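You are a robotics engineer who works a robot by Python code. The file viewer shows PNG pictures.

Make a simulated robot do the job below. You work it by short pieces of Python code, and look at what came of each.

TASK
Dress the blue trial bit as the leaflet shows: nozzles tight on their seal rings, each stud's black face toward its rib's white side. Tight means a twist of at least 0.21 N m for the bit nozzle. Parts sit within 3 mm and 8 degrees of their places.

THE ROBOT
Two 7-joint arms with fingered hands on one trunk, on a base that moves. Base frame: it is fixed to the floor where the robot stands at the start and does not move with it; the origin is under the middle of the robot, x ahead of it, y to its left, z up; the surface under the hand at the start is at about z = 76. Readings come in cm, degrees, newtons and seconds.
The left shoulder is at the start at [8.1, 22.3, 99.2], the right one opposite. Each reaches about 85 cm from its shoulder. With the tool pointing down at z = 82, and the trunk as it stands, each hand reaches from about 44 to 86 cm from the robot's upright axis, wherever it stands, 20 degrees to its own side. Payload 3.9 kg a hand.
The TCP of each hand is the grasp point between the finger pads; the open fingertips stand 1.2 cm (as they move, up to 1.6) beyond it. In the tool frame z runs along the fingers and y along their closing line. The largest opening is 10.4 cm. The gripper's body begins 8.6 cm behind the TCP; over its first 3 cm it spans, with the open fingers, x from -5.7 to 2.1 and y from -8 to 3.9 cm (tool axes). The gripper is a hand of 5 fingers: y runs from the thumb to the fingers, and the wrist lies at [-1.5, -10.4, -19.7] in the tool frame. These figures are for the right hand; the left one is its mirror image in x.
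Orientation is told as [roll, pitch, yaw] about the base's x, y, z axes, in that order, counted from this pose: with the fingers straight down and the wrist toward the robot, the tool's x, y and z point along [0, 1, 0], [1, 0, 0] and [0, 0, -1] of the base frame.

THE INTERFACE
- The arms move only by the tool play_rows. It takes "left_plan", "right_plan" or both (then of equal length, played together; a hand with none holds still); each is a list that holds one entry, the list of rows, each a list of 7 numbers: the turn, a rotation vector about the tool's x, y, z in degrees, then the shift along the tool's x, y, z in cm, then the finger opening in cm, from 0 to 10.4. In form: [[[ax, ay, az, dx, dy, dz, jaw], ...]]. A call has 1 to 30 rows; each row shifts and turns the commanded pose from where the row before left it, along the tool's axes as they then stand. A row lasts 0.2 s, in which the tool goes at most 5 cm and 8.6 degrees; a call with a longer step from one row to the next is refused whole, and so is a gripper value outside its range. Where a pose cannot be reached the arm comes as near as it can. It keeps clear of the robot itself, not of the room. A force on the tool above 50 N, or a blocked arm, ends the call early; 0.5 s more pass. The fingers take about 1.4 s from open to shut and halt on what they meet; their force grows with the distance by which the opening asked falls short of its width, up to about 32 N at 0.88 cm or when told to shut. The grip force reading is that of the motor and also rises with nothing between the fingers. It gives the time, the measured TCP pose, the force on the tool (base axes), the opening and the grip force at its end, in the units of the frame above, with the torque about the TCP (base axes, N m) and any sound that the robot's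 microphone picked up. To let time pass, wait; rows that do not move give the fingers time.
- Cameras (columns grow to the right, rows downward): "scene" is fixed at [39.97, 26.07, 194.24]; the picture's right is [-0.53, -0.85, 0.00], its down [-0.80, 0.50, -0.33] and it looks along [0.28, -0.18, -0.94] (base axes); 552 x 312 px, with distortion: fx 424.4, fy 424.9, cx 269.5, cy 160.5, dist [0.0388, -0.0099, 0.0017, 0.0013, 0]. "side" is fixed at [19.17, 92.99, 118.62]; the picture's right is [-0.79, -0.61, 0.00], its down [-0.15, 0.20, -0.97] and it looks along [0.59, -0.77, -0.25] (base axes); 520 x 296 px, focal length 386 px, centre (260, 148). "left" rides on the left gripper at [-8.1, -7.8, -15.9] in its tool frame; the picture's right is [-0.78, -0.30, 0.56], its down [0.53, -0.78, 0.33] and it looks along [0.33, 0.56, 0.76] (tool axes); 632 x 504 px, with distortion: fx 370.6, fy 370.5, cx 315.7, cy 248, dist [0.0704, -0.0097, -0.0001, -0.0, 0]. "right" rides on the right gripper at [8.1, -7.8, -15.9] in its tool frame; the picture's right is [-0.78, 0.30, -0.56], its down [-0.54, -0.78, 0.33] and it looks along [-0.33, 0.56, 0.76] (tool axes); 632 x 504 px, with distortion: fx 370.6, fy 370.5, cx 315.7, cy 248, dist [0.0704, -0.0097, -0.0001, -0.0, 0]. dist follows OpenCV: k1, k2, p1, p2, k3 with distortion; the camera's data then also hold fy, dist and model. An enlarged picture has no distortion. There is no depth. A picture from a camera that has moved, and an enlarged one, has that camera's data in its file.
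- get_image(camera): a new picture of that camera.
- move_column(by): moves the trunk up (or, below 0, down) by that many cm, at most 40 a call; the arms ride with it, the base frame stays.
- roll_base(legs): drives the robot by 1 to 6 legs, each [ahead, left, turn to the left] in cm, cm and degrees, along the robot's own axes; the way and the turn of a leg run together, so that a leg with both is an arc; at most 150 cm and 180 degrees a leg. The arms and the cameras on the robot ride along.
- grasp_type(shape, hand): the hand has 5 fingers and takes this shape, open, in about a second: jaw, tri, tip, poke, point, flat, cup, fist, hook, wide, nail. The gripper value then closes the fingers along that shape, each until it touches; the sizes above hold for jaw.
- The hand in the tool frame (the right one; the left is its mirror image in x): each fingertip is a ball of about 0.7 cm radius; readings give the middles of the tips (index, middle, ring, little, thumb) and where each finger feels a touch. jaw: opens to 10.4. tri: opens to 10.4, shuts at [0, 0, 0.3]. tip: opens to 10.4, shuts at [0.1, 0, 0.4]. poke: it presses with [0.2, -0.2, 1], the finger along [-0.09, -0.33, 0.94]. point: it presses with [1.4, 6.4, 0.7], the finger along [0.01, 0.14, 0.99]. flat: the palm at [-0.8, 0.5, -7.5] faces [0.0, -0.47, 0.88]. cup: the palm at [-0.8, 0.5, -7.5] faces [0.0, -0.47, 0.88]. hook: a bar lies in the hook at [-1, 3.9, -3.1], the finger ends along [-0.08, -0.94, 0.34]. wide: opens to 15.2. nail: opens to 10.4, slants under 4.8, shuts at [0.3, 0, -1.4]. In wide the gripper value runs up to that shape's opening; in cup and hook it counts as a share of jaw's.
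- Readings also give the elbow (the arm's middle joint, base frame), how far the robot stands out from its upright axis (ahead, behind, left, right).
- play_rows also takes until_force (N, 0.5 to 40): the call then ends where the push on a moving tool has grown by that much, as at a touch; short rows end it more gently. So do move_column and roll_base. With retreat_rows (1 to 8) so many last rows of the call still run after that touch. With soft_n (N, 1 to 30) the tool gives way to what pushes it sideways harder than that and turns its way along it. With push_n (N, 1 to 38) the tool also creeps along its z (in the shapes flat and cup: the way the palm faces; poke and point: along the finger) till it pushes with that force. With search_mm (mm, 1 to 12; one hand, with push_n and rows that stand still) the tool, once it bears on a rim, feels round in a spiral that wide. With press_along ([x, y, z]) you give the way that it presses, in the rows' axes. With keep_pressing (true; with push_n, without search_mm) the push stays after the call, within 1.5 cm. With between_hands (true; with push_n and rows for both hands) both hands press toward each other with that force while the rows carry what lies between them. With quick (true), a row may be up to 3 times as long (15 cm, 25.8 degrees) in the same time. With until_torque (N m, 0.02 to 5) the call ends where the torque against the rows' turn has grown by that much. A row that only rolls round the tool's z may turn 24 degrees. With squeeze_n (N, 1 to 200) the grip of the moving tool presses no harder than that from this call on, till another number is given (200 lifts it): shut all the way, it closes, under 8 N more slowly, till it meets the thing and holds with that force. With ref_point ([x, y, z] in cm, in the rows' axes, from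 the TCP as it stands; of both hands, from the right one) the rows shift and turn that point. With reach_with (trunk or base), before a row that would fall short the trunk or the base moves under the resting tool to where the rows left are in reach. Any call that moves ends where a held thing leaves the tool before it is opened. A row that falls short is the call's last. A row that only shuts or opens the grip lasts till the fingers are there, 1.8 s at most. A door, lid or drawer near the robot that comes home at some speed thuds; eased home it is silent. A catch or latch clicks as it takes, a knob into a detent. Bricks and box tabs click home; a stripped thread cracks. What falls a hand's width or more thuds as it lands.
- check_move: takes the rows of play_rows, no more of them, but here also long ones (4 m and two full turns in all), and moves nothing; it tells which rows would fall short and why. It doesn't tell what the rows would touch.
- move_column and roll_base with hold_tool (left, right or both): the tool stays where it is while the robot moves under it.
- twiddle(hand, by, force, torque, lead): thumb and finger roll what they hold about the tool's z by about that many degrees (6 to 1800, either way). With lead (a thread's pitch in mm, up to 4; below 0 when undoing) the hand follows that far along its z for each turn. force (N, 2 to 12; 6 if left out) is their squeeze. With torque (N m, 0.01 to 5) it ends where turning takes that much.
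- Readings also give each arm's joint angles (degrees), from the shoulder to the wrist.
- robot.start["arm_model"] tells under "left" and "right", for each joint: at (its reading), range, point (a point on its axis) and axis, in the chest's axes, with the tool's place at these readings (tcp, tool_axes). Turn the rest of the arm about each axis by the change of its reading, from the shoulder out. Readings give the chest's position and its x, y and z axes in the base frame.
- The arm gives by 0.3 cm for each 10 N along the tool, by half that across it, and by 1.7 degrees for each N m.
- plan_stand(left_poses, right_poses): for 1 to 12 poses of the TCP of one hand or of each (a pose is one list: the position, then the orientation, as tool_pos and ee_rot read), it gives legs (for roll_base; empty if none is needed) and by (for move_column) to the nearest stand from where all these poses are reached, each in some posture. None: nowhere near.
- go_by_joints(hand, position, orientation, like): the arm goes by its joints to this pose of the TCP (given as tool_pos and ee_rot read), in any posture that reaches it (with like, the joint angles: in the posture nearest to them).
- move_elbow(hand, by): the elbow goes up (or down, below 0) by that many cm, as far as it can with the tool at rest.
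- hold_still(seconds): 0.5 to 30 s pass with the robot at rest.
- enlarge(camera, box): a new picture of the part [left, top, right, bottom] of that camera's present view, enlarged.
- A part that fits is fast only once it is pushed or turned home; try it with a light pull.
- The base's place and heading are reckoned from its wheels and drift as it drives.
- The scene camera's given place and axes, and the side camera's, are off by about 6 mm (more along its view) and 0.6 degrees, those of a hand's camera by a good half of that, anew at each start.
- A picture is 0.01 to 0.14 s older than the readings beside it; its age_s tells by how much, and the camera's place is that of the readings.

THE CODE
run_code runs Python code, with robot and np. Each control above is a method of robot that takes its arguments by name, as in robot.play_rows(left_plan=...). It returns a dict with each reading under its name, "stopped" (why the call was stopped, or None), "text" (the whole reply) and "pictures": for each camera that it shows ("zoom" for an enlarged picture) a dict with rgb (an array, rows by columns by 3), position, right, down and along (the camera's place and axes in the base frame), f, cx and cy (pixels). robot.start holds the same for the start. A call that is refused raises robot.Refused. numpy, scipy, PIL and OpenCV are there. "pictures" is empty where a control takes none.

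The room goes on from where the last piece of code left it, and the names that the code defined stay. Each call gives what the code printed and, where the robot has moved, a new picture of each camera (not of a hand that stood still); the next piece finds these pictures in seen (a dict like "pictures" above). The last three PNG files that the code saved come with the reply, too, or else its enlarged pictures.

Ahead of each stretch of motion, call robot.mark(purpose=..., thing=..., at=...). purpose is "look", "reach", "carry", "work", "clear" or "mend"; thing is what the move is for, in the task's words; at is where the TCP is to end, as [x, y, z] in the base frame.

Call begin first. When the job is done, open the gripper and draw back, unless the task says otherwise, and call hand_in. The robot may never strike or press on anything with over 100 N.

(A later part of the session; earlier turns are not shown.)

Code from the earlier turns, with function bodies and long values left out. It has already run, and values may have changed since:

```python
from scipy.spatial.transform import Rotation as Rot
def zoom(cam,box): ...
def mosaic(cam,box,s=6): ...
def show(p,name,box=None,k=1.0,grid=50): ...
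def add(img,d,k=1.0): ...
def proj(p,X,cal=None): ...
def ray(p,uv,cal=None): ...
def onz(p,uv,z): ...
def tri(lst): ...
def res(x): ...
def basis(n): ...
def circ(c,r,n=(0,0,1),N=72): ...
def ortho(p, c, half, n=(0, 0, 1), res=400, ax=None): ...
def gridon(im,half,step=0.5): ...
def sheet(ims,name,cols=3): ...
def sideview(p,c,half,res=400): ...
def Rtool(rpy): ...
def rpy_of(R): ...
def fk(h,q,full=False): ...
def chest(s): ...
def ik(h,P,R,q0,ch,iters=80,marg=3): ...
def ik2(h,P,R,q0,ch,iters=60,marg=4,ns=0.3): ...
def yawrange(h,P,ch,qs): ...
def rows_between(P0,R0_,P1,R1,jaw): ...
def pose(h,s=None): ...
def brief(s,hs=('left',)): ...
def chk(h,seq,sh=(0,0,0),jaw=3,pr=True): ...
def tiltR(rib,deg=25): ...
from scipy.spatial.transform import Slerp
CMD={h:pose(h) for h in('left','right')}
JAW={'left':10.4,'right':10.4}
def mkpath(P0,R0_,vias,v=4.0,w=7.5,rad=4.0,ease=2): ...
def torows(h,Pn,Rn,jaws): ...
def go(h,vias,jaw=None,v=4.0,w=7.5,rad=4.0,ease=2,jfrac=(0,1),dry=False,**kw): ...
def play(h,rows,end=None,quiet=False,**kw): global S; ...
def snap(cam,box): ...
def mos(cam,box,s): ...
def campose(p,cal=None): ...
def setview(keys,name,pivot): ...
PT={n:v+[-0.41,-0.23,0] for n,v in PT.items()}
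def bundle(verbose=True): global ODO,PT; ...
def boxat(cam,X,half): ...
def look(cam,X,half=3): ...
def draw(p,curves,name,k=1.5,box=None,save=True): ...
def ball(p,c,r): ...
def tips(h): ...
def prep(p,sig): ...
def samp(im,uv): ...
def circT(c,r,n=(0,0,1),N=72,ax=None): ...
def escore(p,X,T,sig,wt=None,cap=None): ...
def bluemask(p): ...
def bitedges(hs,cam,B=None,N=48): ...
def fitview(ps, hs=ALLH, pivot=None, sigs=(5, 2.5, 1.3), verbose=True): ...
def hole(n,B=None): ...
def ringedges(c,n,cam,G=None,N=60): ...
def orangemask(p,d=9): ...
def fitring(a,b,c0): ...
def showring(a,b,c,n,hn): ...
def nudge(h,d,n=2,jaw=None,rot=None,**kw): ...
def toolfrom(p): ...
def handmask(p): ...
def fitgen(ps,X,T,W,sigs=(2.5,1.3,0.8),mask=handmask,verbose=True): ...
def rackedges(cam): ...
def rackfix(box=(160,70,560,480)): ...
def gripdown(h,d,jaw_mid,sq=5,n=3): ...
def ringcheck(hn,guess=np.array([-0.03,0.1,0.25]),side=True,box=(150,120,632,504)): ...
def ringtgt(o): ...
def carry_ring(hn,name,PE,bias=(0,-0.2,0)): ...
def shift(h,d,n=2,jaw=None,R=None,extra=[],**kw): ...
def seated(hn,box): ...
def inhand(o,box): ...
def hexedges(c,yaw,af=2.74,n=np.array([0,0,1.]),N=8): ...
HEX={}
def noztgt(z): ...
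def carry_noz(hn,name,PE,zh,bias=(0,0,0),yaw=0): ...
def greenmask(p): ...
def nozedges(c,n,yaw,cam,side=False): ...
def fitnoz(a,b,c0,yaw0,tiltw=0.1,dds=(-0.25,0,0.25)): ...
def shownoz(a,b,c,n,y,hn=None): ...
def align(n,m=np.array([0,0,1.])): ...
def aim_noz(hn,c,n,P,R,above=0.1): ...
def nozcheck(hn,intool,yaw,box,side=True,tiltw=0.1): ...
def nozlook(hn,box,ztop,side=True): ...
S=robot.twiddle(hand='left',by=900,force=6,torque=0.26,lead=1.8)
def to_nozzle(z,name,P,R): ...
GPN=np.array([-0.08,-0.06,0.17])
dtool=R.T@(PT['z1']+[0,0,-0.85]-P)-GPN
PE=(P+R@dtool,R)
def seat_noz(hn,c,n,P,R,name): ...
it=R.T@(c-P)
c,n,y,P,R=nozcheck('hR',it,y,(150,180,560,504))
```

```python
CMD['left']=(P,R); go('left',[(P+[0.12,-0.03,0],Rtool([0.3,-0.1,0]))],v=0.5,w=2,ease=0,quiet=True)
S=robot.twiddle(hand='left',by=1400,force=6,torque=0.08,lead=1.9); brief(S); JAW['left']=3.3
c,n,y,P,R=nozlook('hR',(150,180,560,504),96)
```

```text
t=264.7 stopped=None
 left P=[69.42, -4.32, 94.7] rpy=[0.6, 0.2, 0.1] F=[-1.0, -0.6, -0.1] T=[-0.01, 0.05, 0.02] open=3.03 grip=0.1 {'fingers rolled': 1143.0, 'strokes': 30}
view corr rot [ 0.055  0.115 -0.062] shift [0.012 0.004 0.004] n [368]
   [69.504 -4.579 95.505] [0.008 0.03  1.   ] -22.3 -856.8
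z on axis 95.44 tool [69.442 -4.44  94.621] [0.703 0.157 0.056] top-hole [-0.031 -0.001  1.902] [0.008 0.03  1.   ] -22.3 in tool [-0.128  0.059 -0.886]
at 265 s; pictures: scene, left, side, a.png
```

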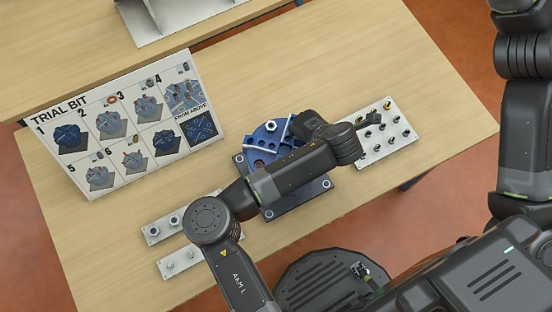

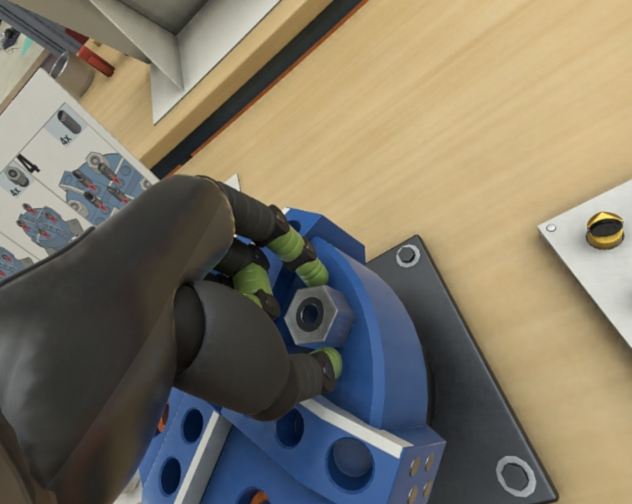

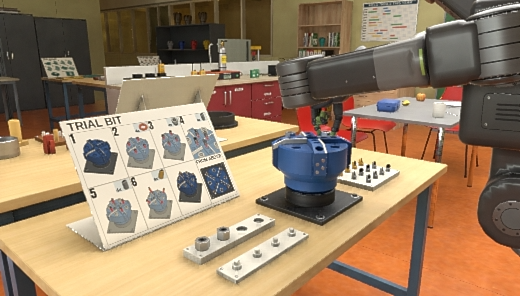

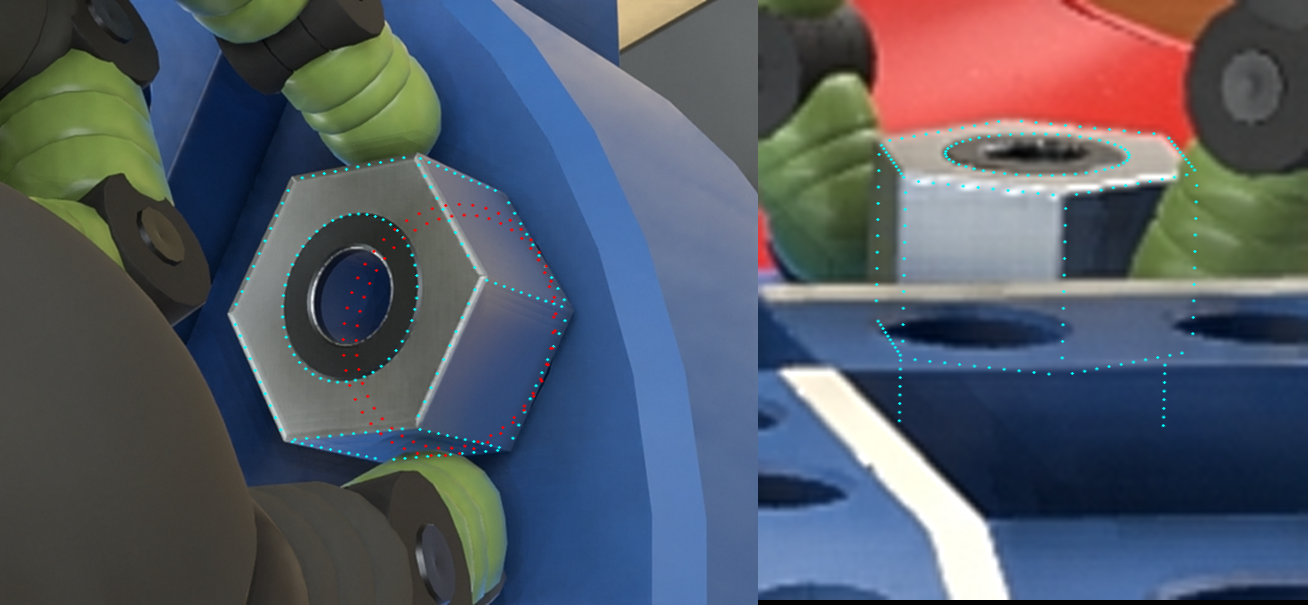

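```python
def tighten(hn,y,P,R,step=4,nrows=30,tq=0.27):
    cur=rpy_of(R)[2]; yy=y+60*np.round((cur-y)/60)
    hc=hole(hn)[0]; Rz=Rtool([0,0,yy]); tgt=np.r_[hc[:2],94.85]-Rz@np.array([-0.06,0,0]); CMD['left']=(P,R)
    go('left',[(tgt,Rz)],jaw=3.7,v=0.5,w=7,ease=1,squeeze_n=200,jfrac=(0,0.4))
    play('left',[[0,0,0,0,0,0,0],[0,0,0,0,0,0,0]],squeeze_n=25); print(S.get('left_touch'))
    play('left',[[0,0,step,0,0,step/360*0.19,0]]*nrows,until_torque=tq,ref_point=[-0.05,0,0]); print(S.get('left_touch'))
tighten('hR',y,P,R)
c,n,y,P,R=nozlook('hR',(150,100,632,504),96,side=False)
```

```text
t=266.1 stopped=None
 left P=[69.55, -4.36, 95.15] rpy=[-0.3, -0.4, -22.4] F=[-0.7, -0.7, -0.5] T=[0.01, 0.02, 0.0] open=3.76 grip=0.2 {"left joints allow a turn about the tool's z of": [150.0, -110.0]}
  err [-0.008  0.163  0.3  ] [-0.43  -0.256 -0.121]
t=267.4 stopped=None
 left P=[69.56, -4.36, 95.1] rpy=[-0.4, -0.4, -22.3] F=[0.5, -0.4, -0.1] T=[0.01, 0.0, 0.0] open=2.11 grip=25.0 {"left joints allow a turn about the tool's z of": [150.0, -110.0]}
[[-0.02, 1.36, 0.43], None, None, None, [0.03, -1.44, 0.35]]
t=270.6 stopped=stopped in row 8 (left hand): the torque grew by the amount asked; the commanded pose is now the measured one
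 left P=[69.58, -4.18, 95.13] rpy=[0.0, -0.2, -48.0] F=[0.4, 1.4, 0.0] T=[0.03, -0.01, 0.29] open=2.01 grip=24.8 {"left joints allow a turn about the tool's z of": [130.0, -140.0], 'stopped in row 8 (left hand)': 'the torque grew by the amount asked; the commanded pose is now the measured one'}
[[-0.07, 1.39, 0.33], None, None, None, [-0.19, -1.43, 0.23]]
view corr rot [-0.01   0.102 -0.077] shift [ 0.184 -0.172 -0.075] n [449]
   [69.452 -4.582 95.574] [0.   0.01 1.  ] 22.0 -374.4
z on axis 95.44 tool [69.747 -4.391 94.901] [  0.008  -0.109 -47.962] top-hole [-0.083 -0.003  1.971] [0.   0.01 1.  ] 22.0 in tool [-0.347 -0.054 -0.673]
at 271 s; pictures: scene, left, side, a.png
```

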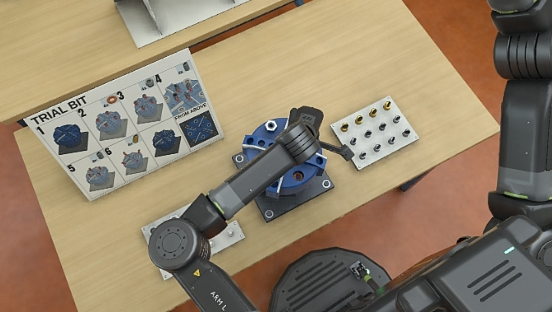

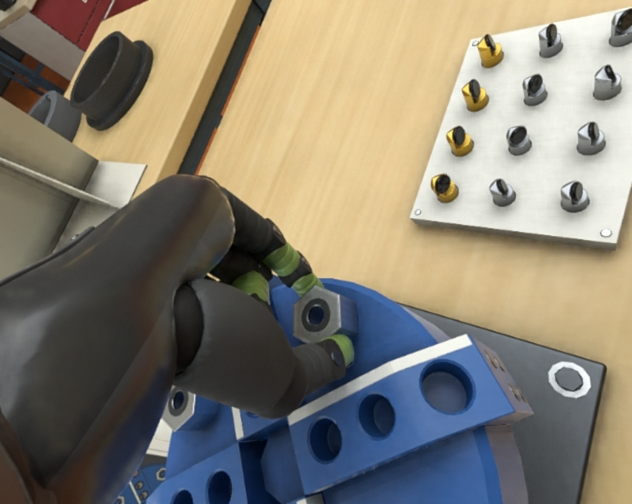

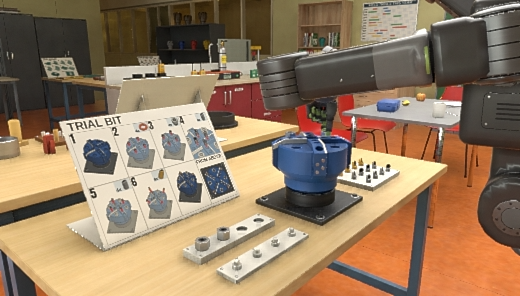

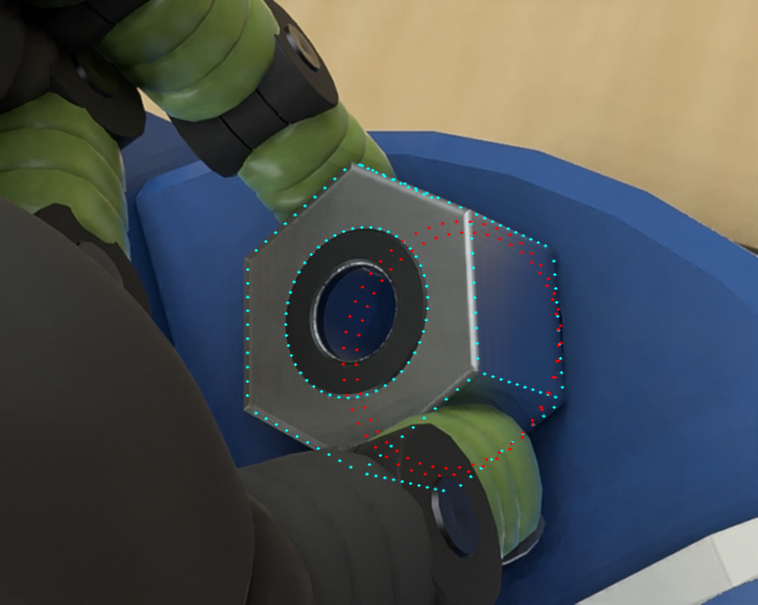

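```python
NOZ=['z2','z3']; RACKH=['z0','z1']
def rackedges(cam):
    E=[]
    for n in('gFR','gNR','gFL','gNL','nFR','nNR','nFL','nNL'):
        X,T,_=circT(PT[n]-[0,0,0.03],0.345,N=24); E.append((X,T,np.ones(24)))
    for n in NOZ:
        X,T,_=circT(PT[n],0.865,N=36); E.append((X,T,np.ones(36)))
        X,T,_=hexedges(PT[n]-[0,0,0.03],HEX[n],2.76,N=6); E.append((X,T,np.ones(36)))
    return [np.concatenate(e) for e in zip(*E)]
P,R=to_nozzle('z2','third nozzle',P,R)
```

```text
t=276.5 stopped=None
 left P=[73.12, 35.67, 81.85] rpy=[-0.1, 0.1, -16.4] F=[-0.2, 0.3, -0.1] T=[-0.01, -0.01, 0.0] open=3.97 grip=0.1 {"left joints allow a turn about the tool's z of": [10.0, -160.0]}
  err [0.138 0.096 0.211] [-0.068  0.124 -0.4  ]
view corr rot [-0.015 -0.018  0.01 ] shift [0.058 0.126 0.049] n [134]
tool [73.138 35.655 81.733] [ -0.191  -0.013 -16.375]
nozzle in tool [-0.195 -0.187  2.014] [[0.03, 2.71, 0.35], [0.85, -0.37, -4.81], [2.55, -0.59, -5.51], [3.58, -0.77, -6.2], [-0.03, -2.82, 0.33]]
at 276 s; pictures: scene, left, side, a.png
```

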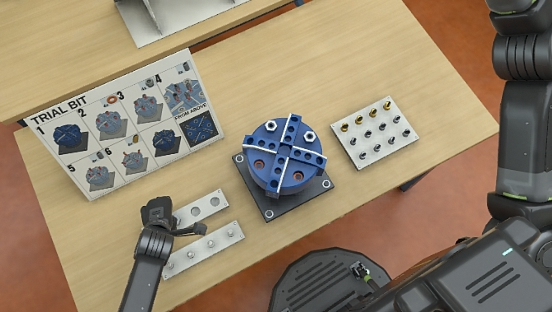

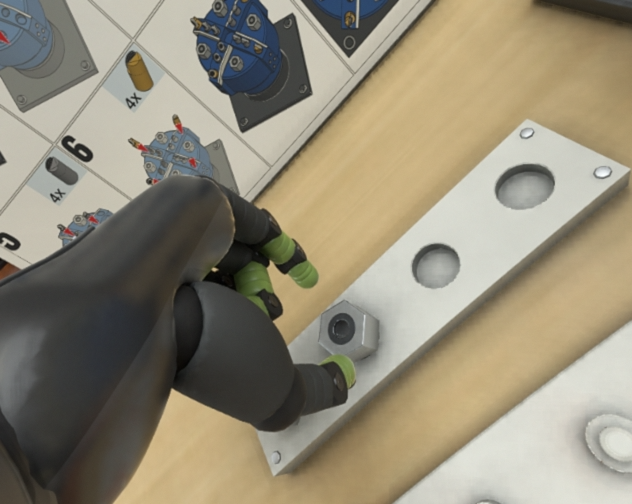

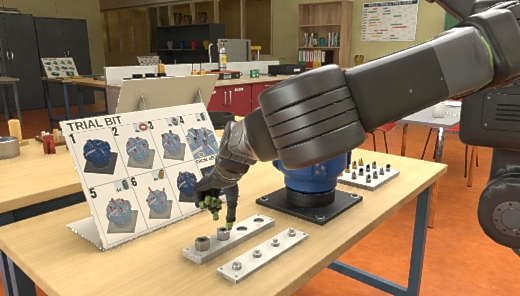

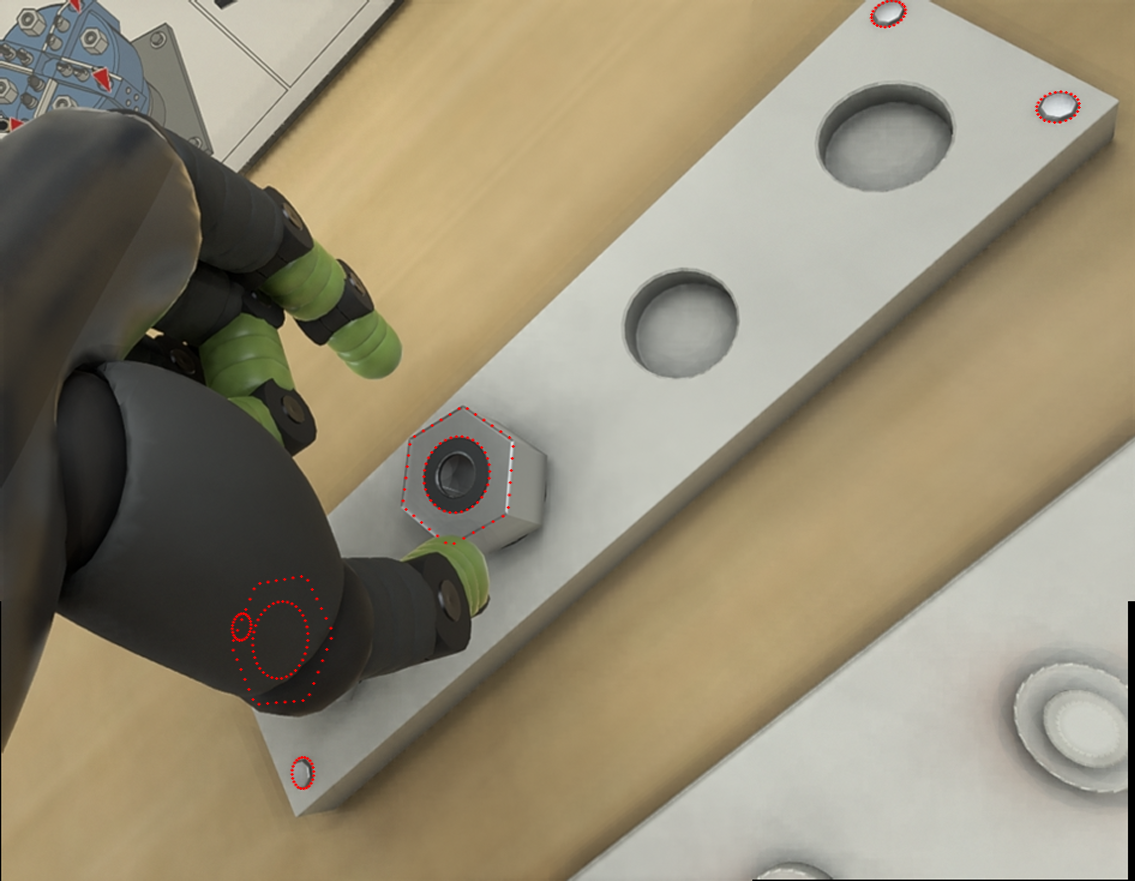

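```python
GPN=np.array([-0.08,0.0,0.17])
dtool=R.T@(PT['z2']+[0,0,-0.85]-P)-GPN
gripdown('left',dtool,3.0,sq=10)
PE=(P+R@dtool,R)
assert S['left_grip_force']>7 and S['left_opening']>1.9
carry_noz('hN','third nozzle to the near hole',PE,96.5)
if not S['stopped']: c,n,y,P,R=nozcheck('hN',np.array([-0.08,0,-0.72]),0,(200,60,600,440),tiltw=3)
```

```text
t=278.8 stopped=None
 left P=[72.91, 35.65, 79.01] rpy=[-0.1, 0.1, -16.4] F=[-0.2, 0.8, 0.6] T=[0.0, 0.0, 0.01] open=2.41 grip=10.3 {"left joints allow a turn about the tool's z of": [10.0, -160.0]}
[0.01, 1.75, 0.43] [-0.02, -2.05, 0.33] [[0.08, 1.3, 0.33], None, None, None, [0.06, -1.45, 0.24]]
t=283.4 stopped=None
 left P=[62.89, 3.03, 96.42] rpy=[0.1, -0.1, 0.0] F=[0.5, -0.3, -0.7] T=[-0.01, 0.0, 0.0] open=2.24 grip=9.4 {"left joints allow a turn about the tool's z of": [250.0, -80.0]}
  err [ 0.139 -0.102 -0.08 ] [ 0.1 -0.1  0. ]
[[-0.05, 1.25, 0.37], None, None, None, [-0.1, -1.53, 0.32]]
view corr rot [-0.092 -0.144  0.036] shift [-0.033 -0.034 -0.075] n [616]
   [62.72   2.696 97.079] [-0.021  0.003  1.   ] 1.0 -801.2
   [62.733  2.721 97.086] [-0.009  0.019  1.   ] 1.0 -809.7
   [62.743  2.713 97.048] [ 0.002 -0.027  1.   ] 1.5 -828.9
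tool [62.892  2.907 96.273] [ 0.124 -0.347  0.046] top [62.743  2.713 97.048] [ 0.002 -0.027  1.   ] 1.5 in tool [-0.192 -0.145 -0.776] stem tip - hole [-0.013 -0.262  0.546]
at 283 s; pictures: scene, left, side, a.png
```

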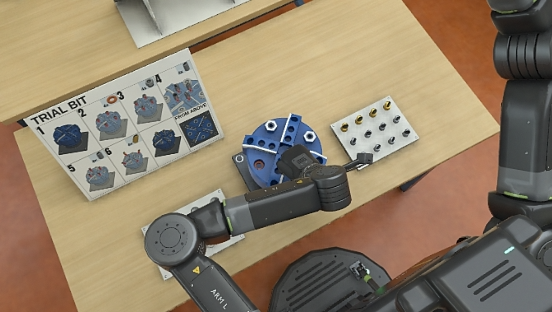

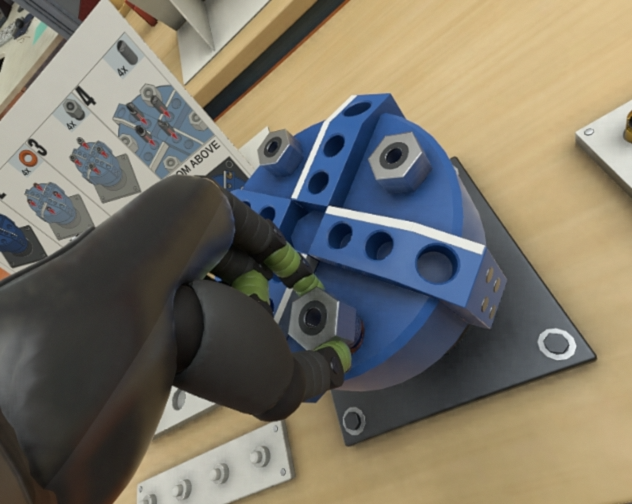

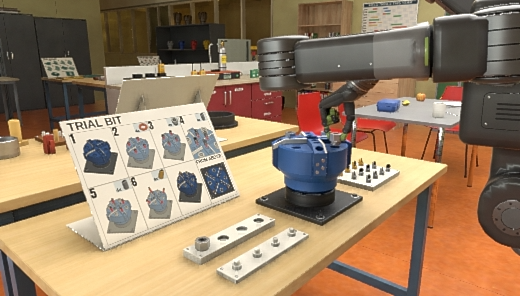

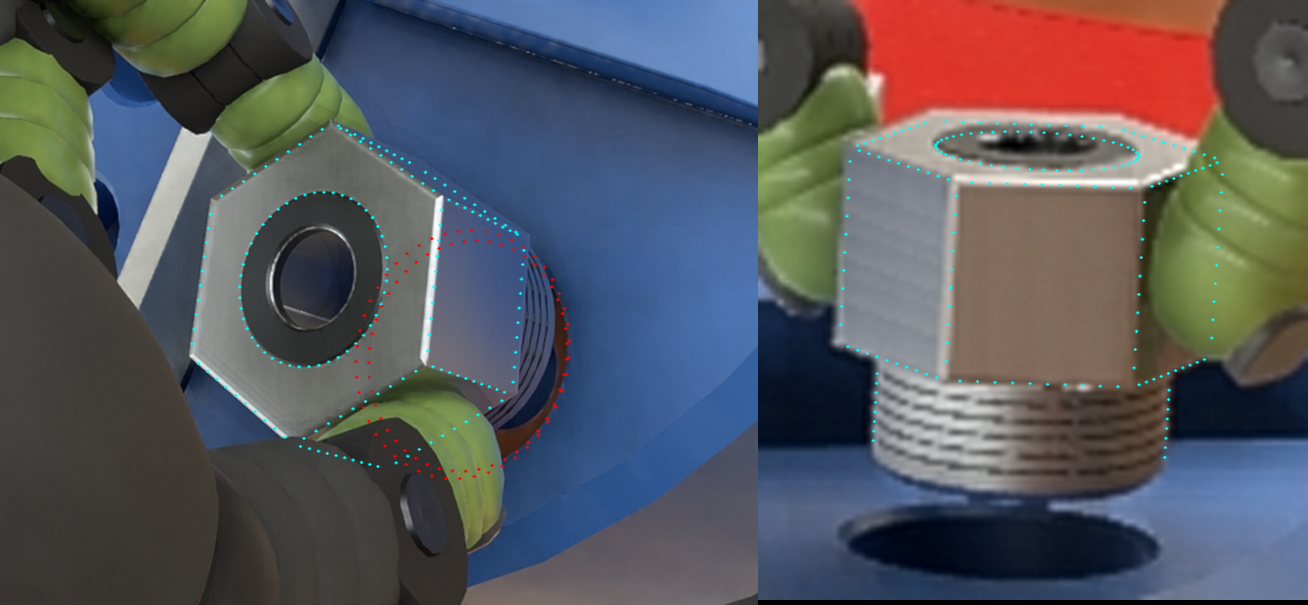

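```python
it=R.T@(c-P)
seat_noz('hN',c,n*[0.6,0.6,1],P,R,'third nozzle')
c,n,y,P,R=nozcheck('hN',it,y,(200,60,600,440),tiltw=3)
```

```text
t=284.3 stopped=None
 left P=[62.7, 3.34, 95.71] rpy=[-0.5, -0.2, 0.0] F=[-0.4, 0.2, -1.4] T=[0.01, 0.01, -0.01] open=2.24 grip=10.1 {"left joints allow a turn about the tool's z of": [250.0, -80.0]}
  err [-0.201  0.107 -0.016] [-0.076  0.181 -0.05 ]
t=285.7 stopped=None
 left P=[62.83, 3.24, 95.4] rpy=[-0.6, -0.4, -0.1] F=[1.7, -0.1, 3.6] T=[0.01, -0.04, -0.02] open=2.26 grip=9.8 {"left joints allow a turn about the tool's z of": [250.0, -80.0]}
view corr rot [-0.072 -0.079 -0.066] shift [ 0.071  0.017 -0.096] n [645]
   [62.677  2.967 96.194] [-0.02  0.    1.  ] 0.4 -705.1
   [62.756  3.051 96.048] [ 0.012 -0.032  1.   ] 2.0 -798.6
   [62.754  3.051 96.051] [ 0.011 -0.032  1.   ] 2.1 -798.6
tool [62.859  3.24  95.234] [-0.583 -0.448 -0.033] top [62.754  3.051 96.051] [ 0.011 -0.031  0.999] 2.1 in tool [-0.197 -0.099 -0.816] stem tip - hole [-0.03  0.09 -0.45]
at 286 s; pictures: scene, left, side, a.png
```

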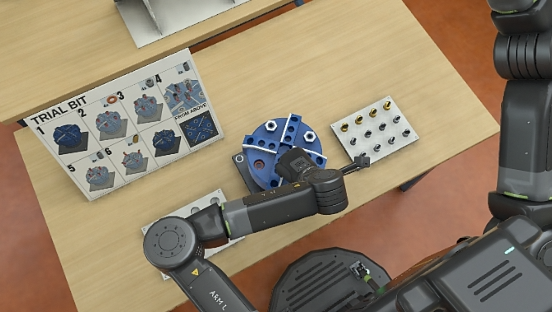

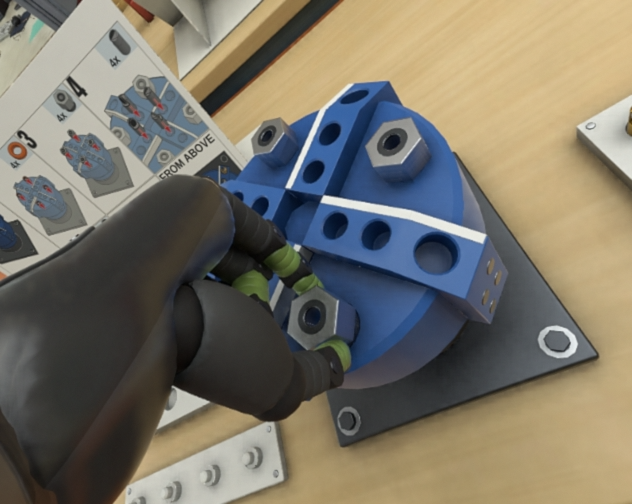

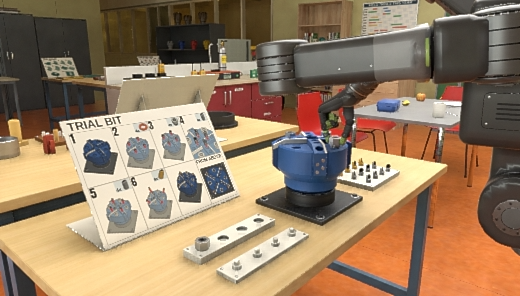

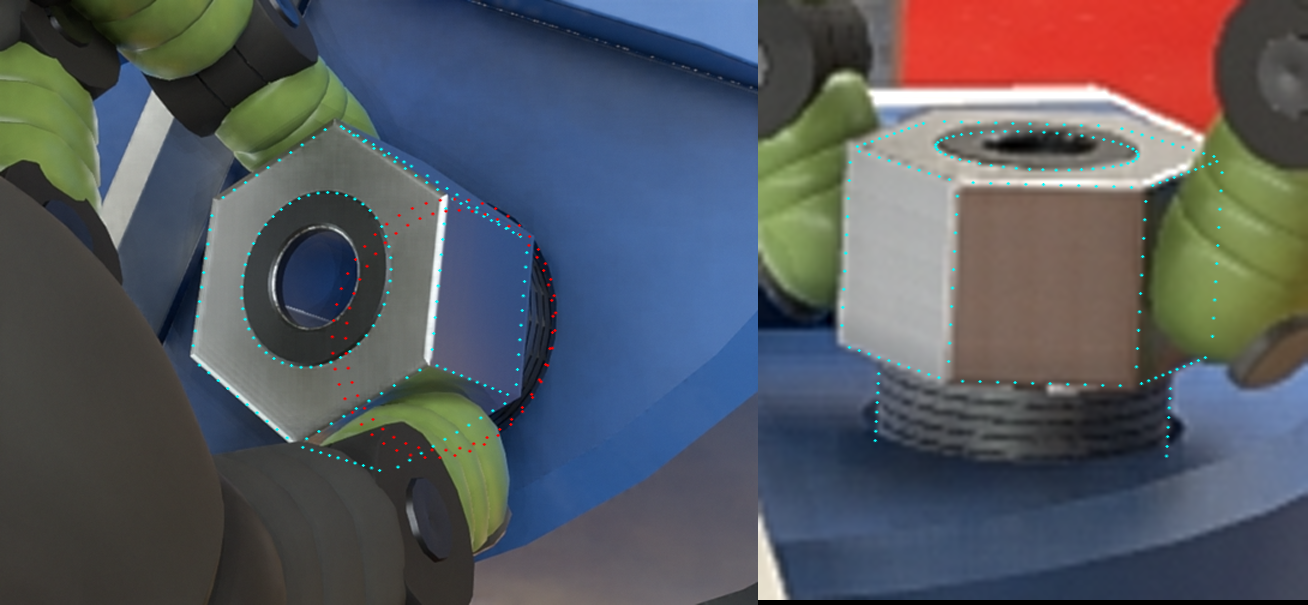

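```python
S=robot.twiddle(hand='left',by=1100,force=6,torque=0.08,lead=1.8); brief(S); JAW['left']=3.3
c,n,y,P,R=nozlook('hN',(200,60,600,440),96)
```

```text
t=333.4 stopped=the twist at the wrist rose to the torque asked for
 left P=[62.87, 3.25, 94.74] rpy=[-0.5, -0.3, 0.0] F=[0.7, 1.3, 0.6] T=[0.0, 0.0, -0.01] open=3.1 grip=0.1 {'fingers rolled': 947.0, 'strokes': 24}
view corr rot [ 0.098 -0.075 -0.017] shift [-0.01  -0.044  0.048] n [628]
   [62.728  3.038 95.521] [-0.002 -0.018  1.   ] -17.9 -888.9
z on axis 95.48 tool [62.788  3.265 94.716] [-0.428 -0.228  0.017] top-hole [-0.023 -0.014  1.918] [-0.002 -0.018  1.   ] -17.9 in tool [-0.232 -0.058 -0.804]
at 333 s; pictures: scene, left, side, a.png
```

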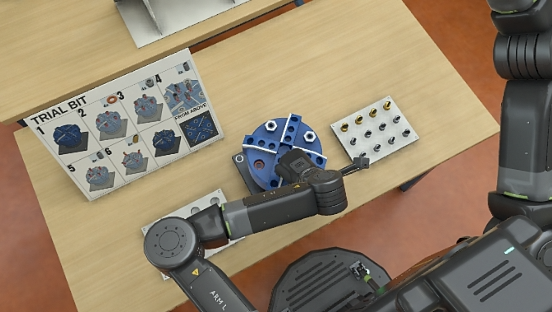

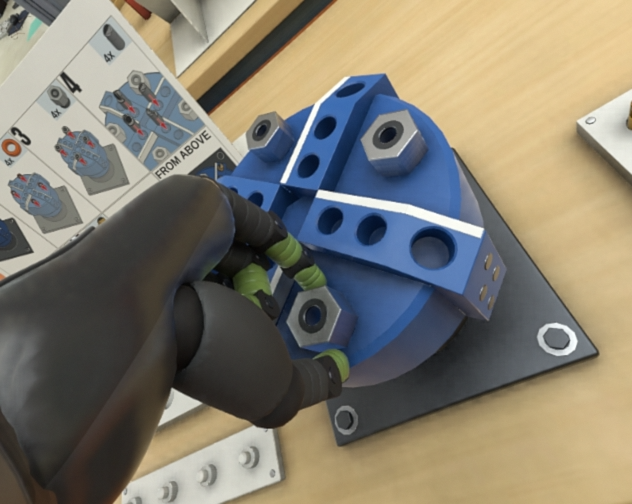

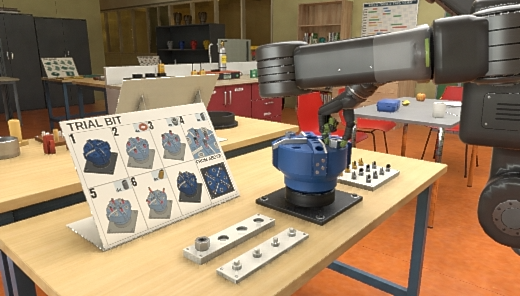

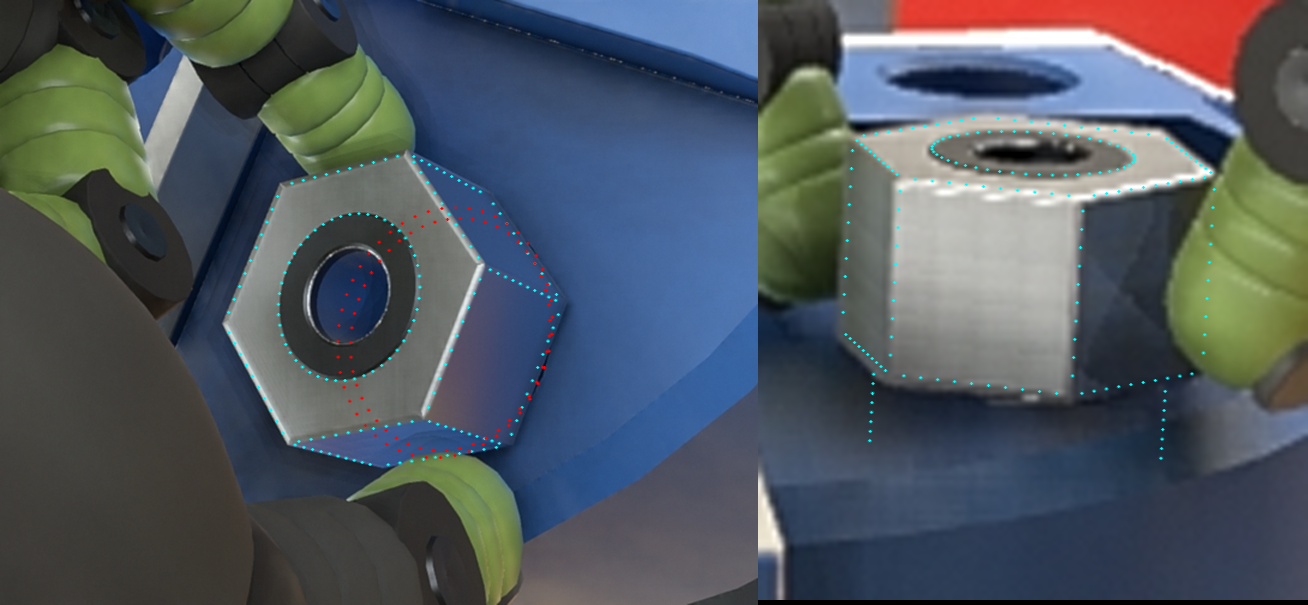

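```python
tighten('hN',y,P,R,step=3)
c,n,y,P,R=nozlook('hN',(200,30,632,440),96,side=True)
```

```text
t=334.8 stopped=None
 left P=[62.74, 3.22, 94.89] rpy=[-0.1, 0.0, -18.0] F=[-0.1, 1.3, -0.1] T=[0.01, -0.03, -0.01] open=3.9 grip=0.0 {"left joints allow a turn about the tool's z of": [240.0, -100.0]}
  err [-0.029  0.111  0.04 ] [-0.095  0.031 -0.121]
t=336.5 stopped=None
 left P=[62.71, 3.23, 94.84] rpy=[0.0, 0.1, -17.9] F=[-0.4, -0.1, 0.7] T=[-0.01, -0.04, 0.02] open=2.25 grip=25.7 {"left joints allow a turn about the tool's z of": [240.0, -100.0]}
[[0.03, 1.41, 0.36], None, None, None, [-0.04, -1.4, 0.2]]
t=340.4 stopped=stopped in row 10 (left hand): the torque grew by the amount asked; the commanded pose is now the measured one
 left P=[62.86, 3.25, 94.89] rpy=[-0.1, 0.0, -42.5] F=[-1.4, -0.7, -0.4] T=[-0.01, -0.06, 0.22] open=2.18 grip=24.2 {"left joints allow a turn about the tool's z of": [210.0, -120.0], 'stopped in row 10 (left hand)': 'the torque grew by the amount asked; the commanded pose is now the measured one'}
[[-0.05, 1.4, 0.4], None, None, None, [-0.15, -1.39, 0.12]]
view corr rot [-0.117  0.177  0.197] shift [ 0.056 -0.085  0.041] n [266]
   [62.73   3.051 95.482] [-0.008 -0.008  1.   ] 24.6 -618.3
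z on axis 95.44 tool [62.838  3.22  94.777] [ -0.22    0.066 -42.212] top-hole [-0.021 -0.001  1.879] [-0.008 -0.008  1.   ] 24.6 in tool [-0.201  0.033 -0.704]
at 340 s; pictures: scene, left, side, a.png
```

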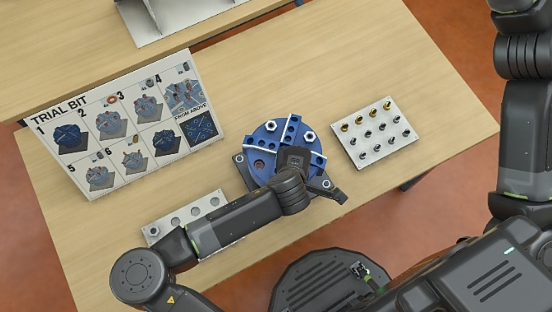

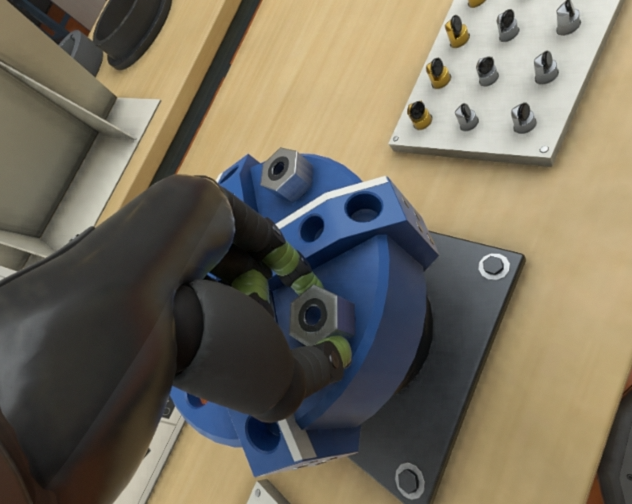

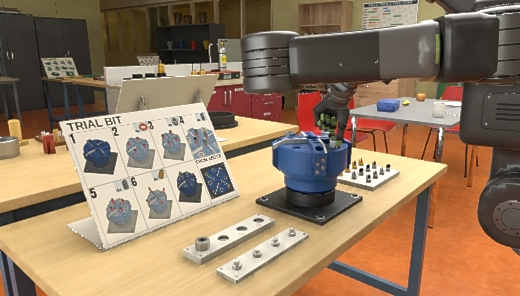

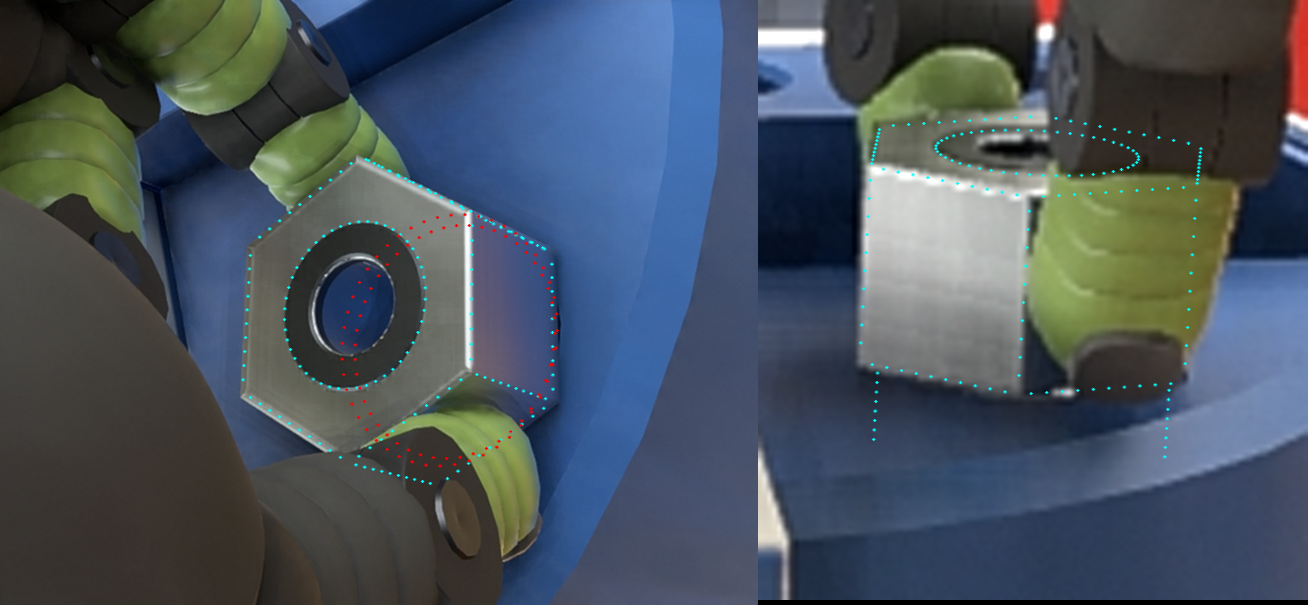

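```python
play('left',[[0,0,2,0,0,0,0]]*2+[[0,0,0,0,0,0,0]]*4,ref_point=[-0.1,0,0]); print(S['text'][:600])
c,n,y,P,R=nozlook('hN',(200,30,632,440),96,side=True)
```

```text
t=341.8 stopped=None
 left P=[62.85, 3.21, 94.89] rpy=[-0.1, 0.0, -46.5] F=[-1.0, -1.4, 0.7] T=[-0.03, -0.05, 0.34] open=2.2 grip=25.0 {"left joints allow a turn about the tool's z of": [210.0, -130.0]}
clock: 341.8
left_tool_pos: [62.85, 3.21, 94.89]
left_ee_rot: [-0.1, 0.0, -46.5]
left_force: [-1.0, -1.4, 0.7]
left_mean force: [-1.42, -0.99, 0.03]
left_ft_torque: [-0.03, -0.05, 0.34]
left_opening: 2.2
left_grip_force: 25.0
left_shape: tip
left_fingertips: [[0.01, 1.86, 0.4], [0.81, -0.15, -5.76], [2.49, -0.41, -6.51], [3.74, -0.53, -7.06], [-0.2, -1.93, 0.26]]
left_touch: [[-0.09, 1.45, 0.4], -, -, -, [-0.08, -1.41, 0.2]]
left_joint angles: [86.8, 30.2, -93.1, 121.6, 54.7, -62.6, 52.8]
left_elbow: [55.26, 42.2, 116.32]
right_tool_pos: [79.59, -15.79, 138.23]
right_ee_rot: [0.1, 0.2, 0.1]
ri
view corr rot [-0.011  0.044  0.251] shift [ 0.107 -0.101  0.076] n [249]
   [62.744  3.04  95.464] [-0.005 -0.019  1.   ] 21.8 -676.2
z on axis 95.44 tool [62.836  3.182 94.786] [  0.034   0.097 -46.231] top-hole [-0.007 -0.012  1.861] [-0.005 -0.019  1.   ] 21.8 in tool [-0.164  0.038 -0.678]
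at 342 s; pictures: scene, left, side, a.png
```

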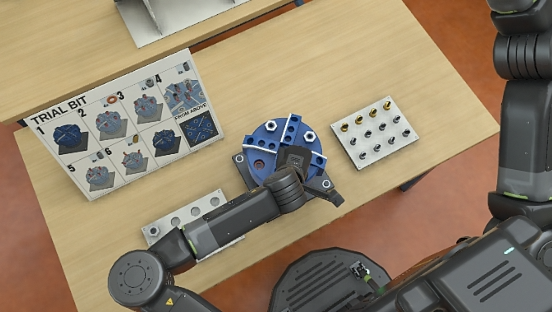

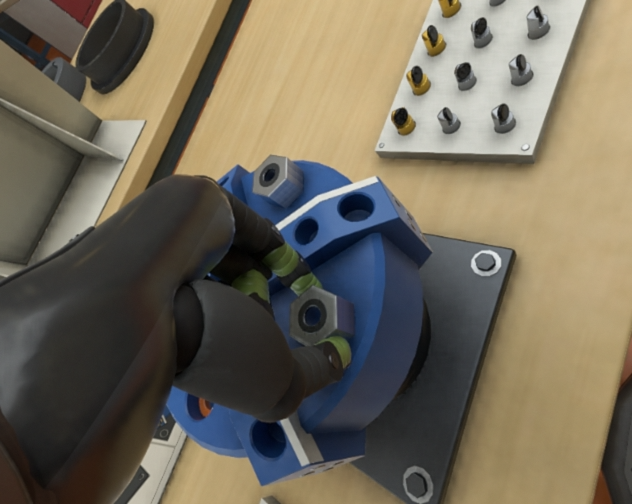

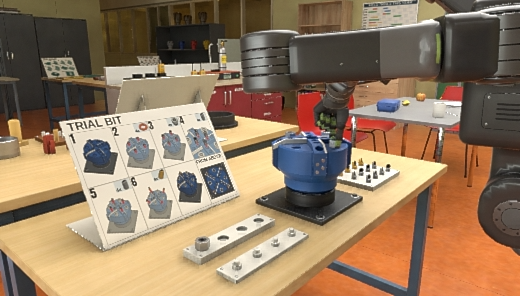

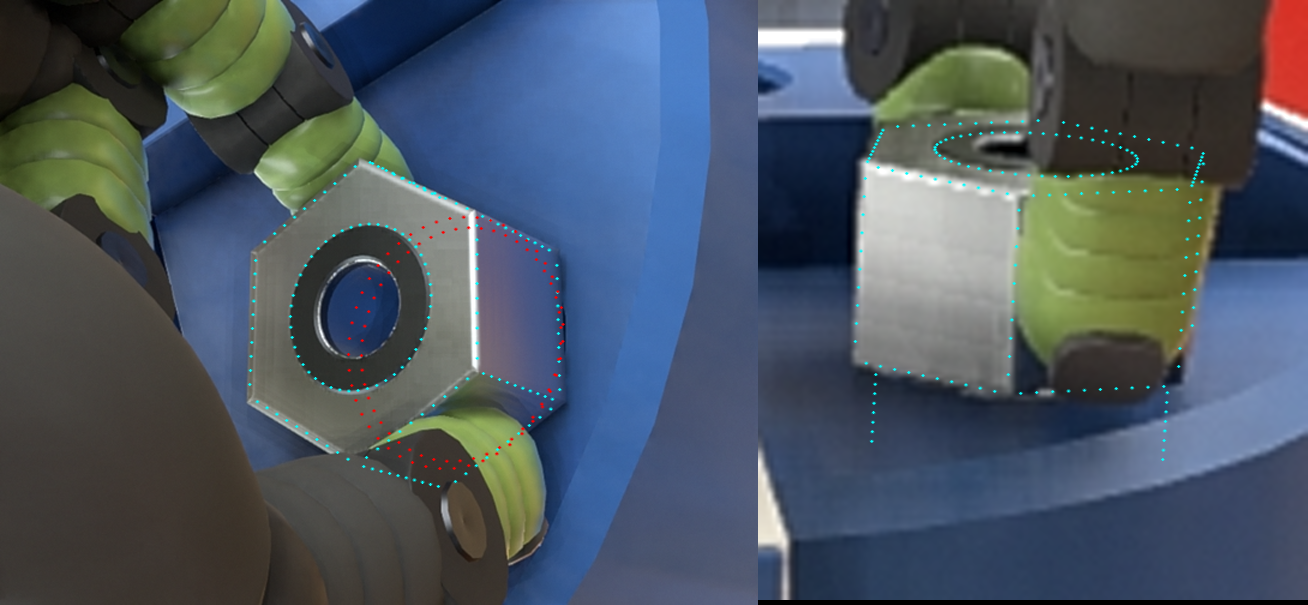

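```python
NOZ=['z3']
P,R=to_nozzle('z3','fourth nozzle',P,R)
```

```text
t=348.5 stopped=None
 left P=[73.69, 41.58, 81.66] rpy=[-0.1, 0.1, 25.6] F=[0.2, -0.3, 0.1] T=[-0.01, -0.01, -0.01] open=3.91 grip=0.0 {"left joints allow a turn about the tool's z of": [40.0, -130.0]}
  err [ 0.486 -0.065  0.023] [-0.134  0.046 -0.9  ]
view corr rot [ 0.068 -0.034 -0.053] shift [-0.121  0.086 -0.044] n [105]
tool [73.66  41.555 81.516] [ 0.029  0.072 25.592]
nozzle in tool [ 0.196 -0.368  1.799] [[0.0, 2.65, 0.39], [0.92, -0.44, -4.77], [2.51, -0.6, -5.59], [3.57, -0.74, -6.16], [0.02, -2.78, 0.29]]
at 348 s; pictures: scene, left, side, a.png
```

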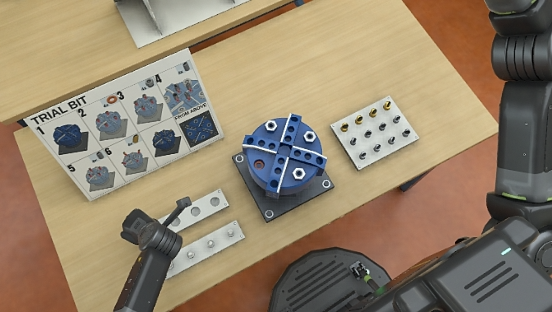

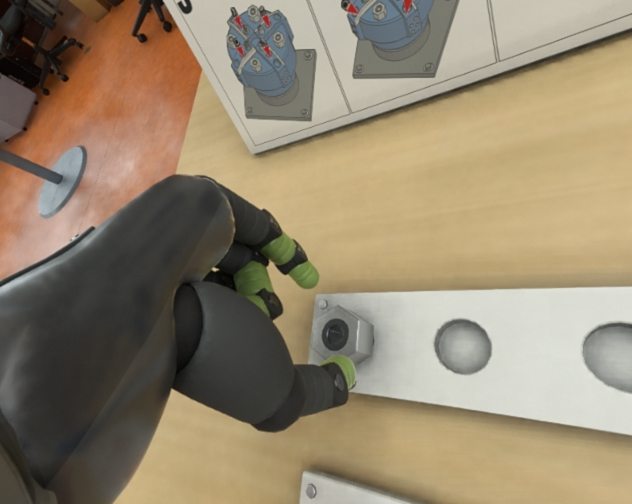

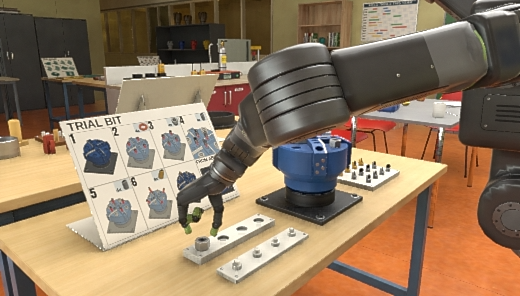

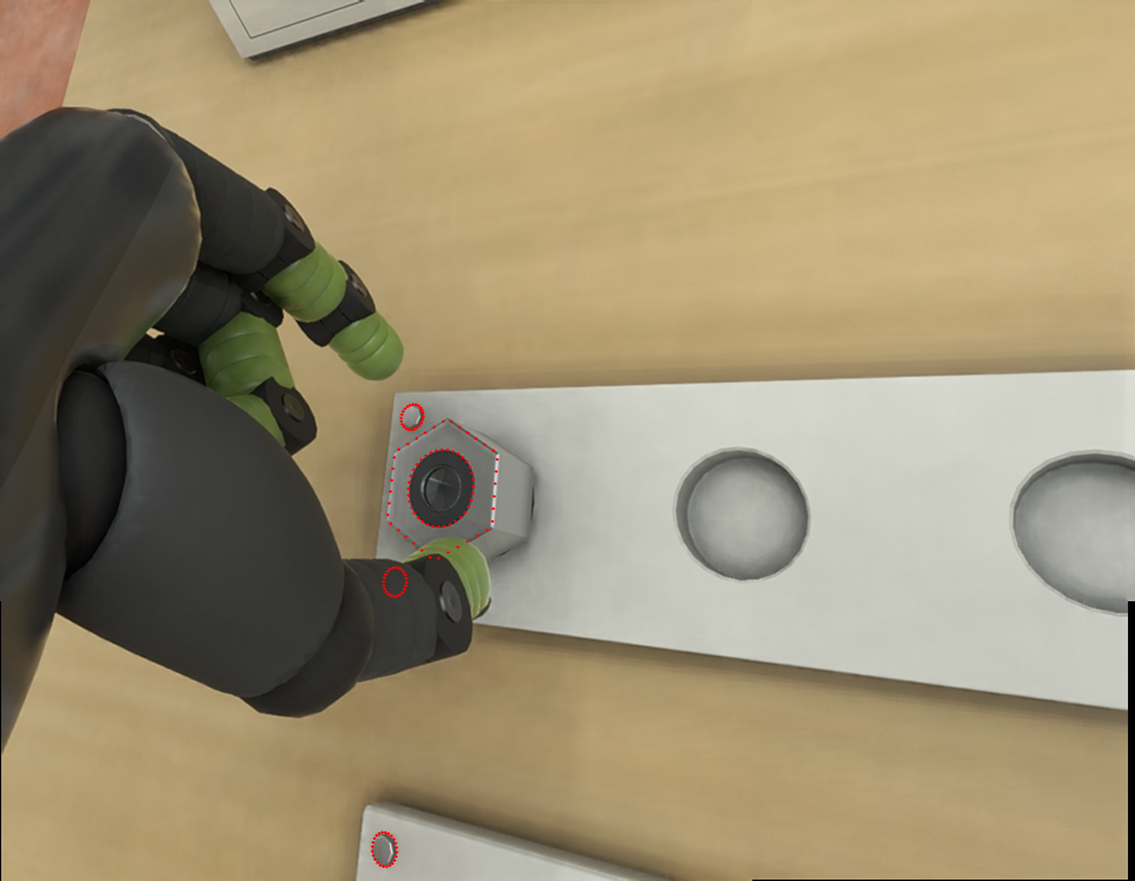

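```python
dtool=R.T@(PT['z3']+[0,0,-0.85]-P)-GPN
gripdown('left',dtool,3.0,sq=10)
PE=(P+R@dtool,R)
assert S['left_grip_force']>7 and S['left_opening']>1.9
carry_noz('hL','fourth nozzle to the left hole',PE,96.6)
if not S['stopped']: c,n,y,P,R=nozcheck('hL',np.array([-0.08,0,-0.72]),0,(230,60,632,504),tiltw=3)
```

```text
t=351.8 stopped=None
 left P=[73.23, 41.7, 79.28] rpy=[-0.1, 0.1, 25.6] F=[1.1, -0.1, 0.1] T=[-0.02, 0.01, 0.0] open=2.38 grip=9.9 {"left joints allow a turn about the tool's z of": [40.0, -130.0]}
[-0.06, 1.88, 0.44] [-0.05, -1.88, 0.3] [[-0.07, 1.35, 0.44], None, None, None, [-0.01, -1.45, 0.34]]
t=356.3 stopped=None
 left P=[70.24, 9.96, 96.54] rpy=[0.1, 0.0, 0.5] F=[-0.8, 0.3, -1.4] T=[0.01, 0.03, 0.01] open=2.33 grip=9.5 {"left joints allow a turn about the tool's z of": [230.0, -100.0]}
  err [-0.141  0.044 -0.06 ] [0.1 0.  0.5]
[[0.05, 1.38, 0.38], None, None, None, [-0.09, -1.31, 0.27]]
view corr rot [ 0.061 -0.103  0.035] shift [ 0.114 -0.06  -0.019] n [1004]
   [70.238  9.721 97.076] [-0.022  0.001  1.   ] 3.5 -718.0
   [70.263  9.737 97.046] [-0.017 -0.02   1.   ] 2.2 -700.0
   [70.247  9.724 97.075] [-0.024 -0.007  1.   ] 1.7 -712.3
tool [70.251  9.965 96.449] [ 0.148 -0.07   0.551] top [70.238  9.721 97.076] [-0.022  0.001  1.   ] 3.5 in tool [-0.242 -0.015 -0.627] stem tip - hole [-0.081 -0.119  0.573]
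at 356 s; pictures: scene, left, side, a.png
```

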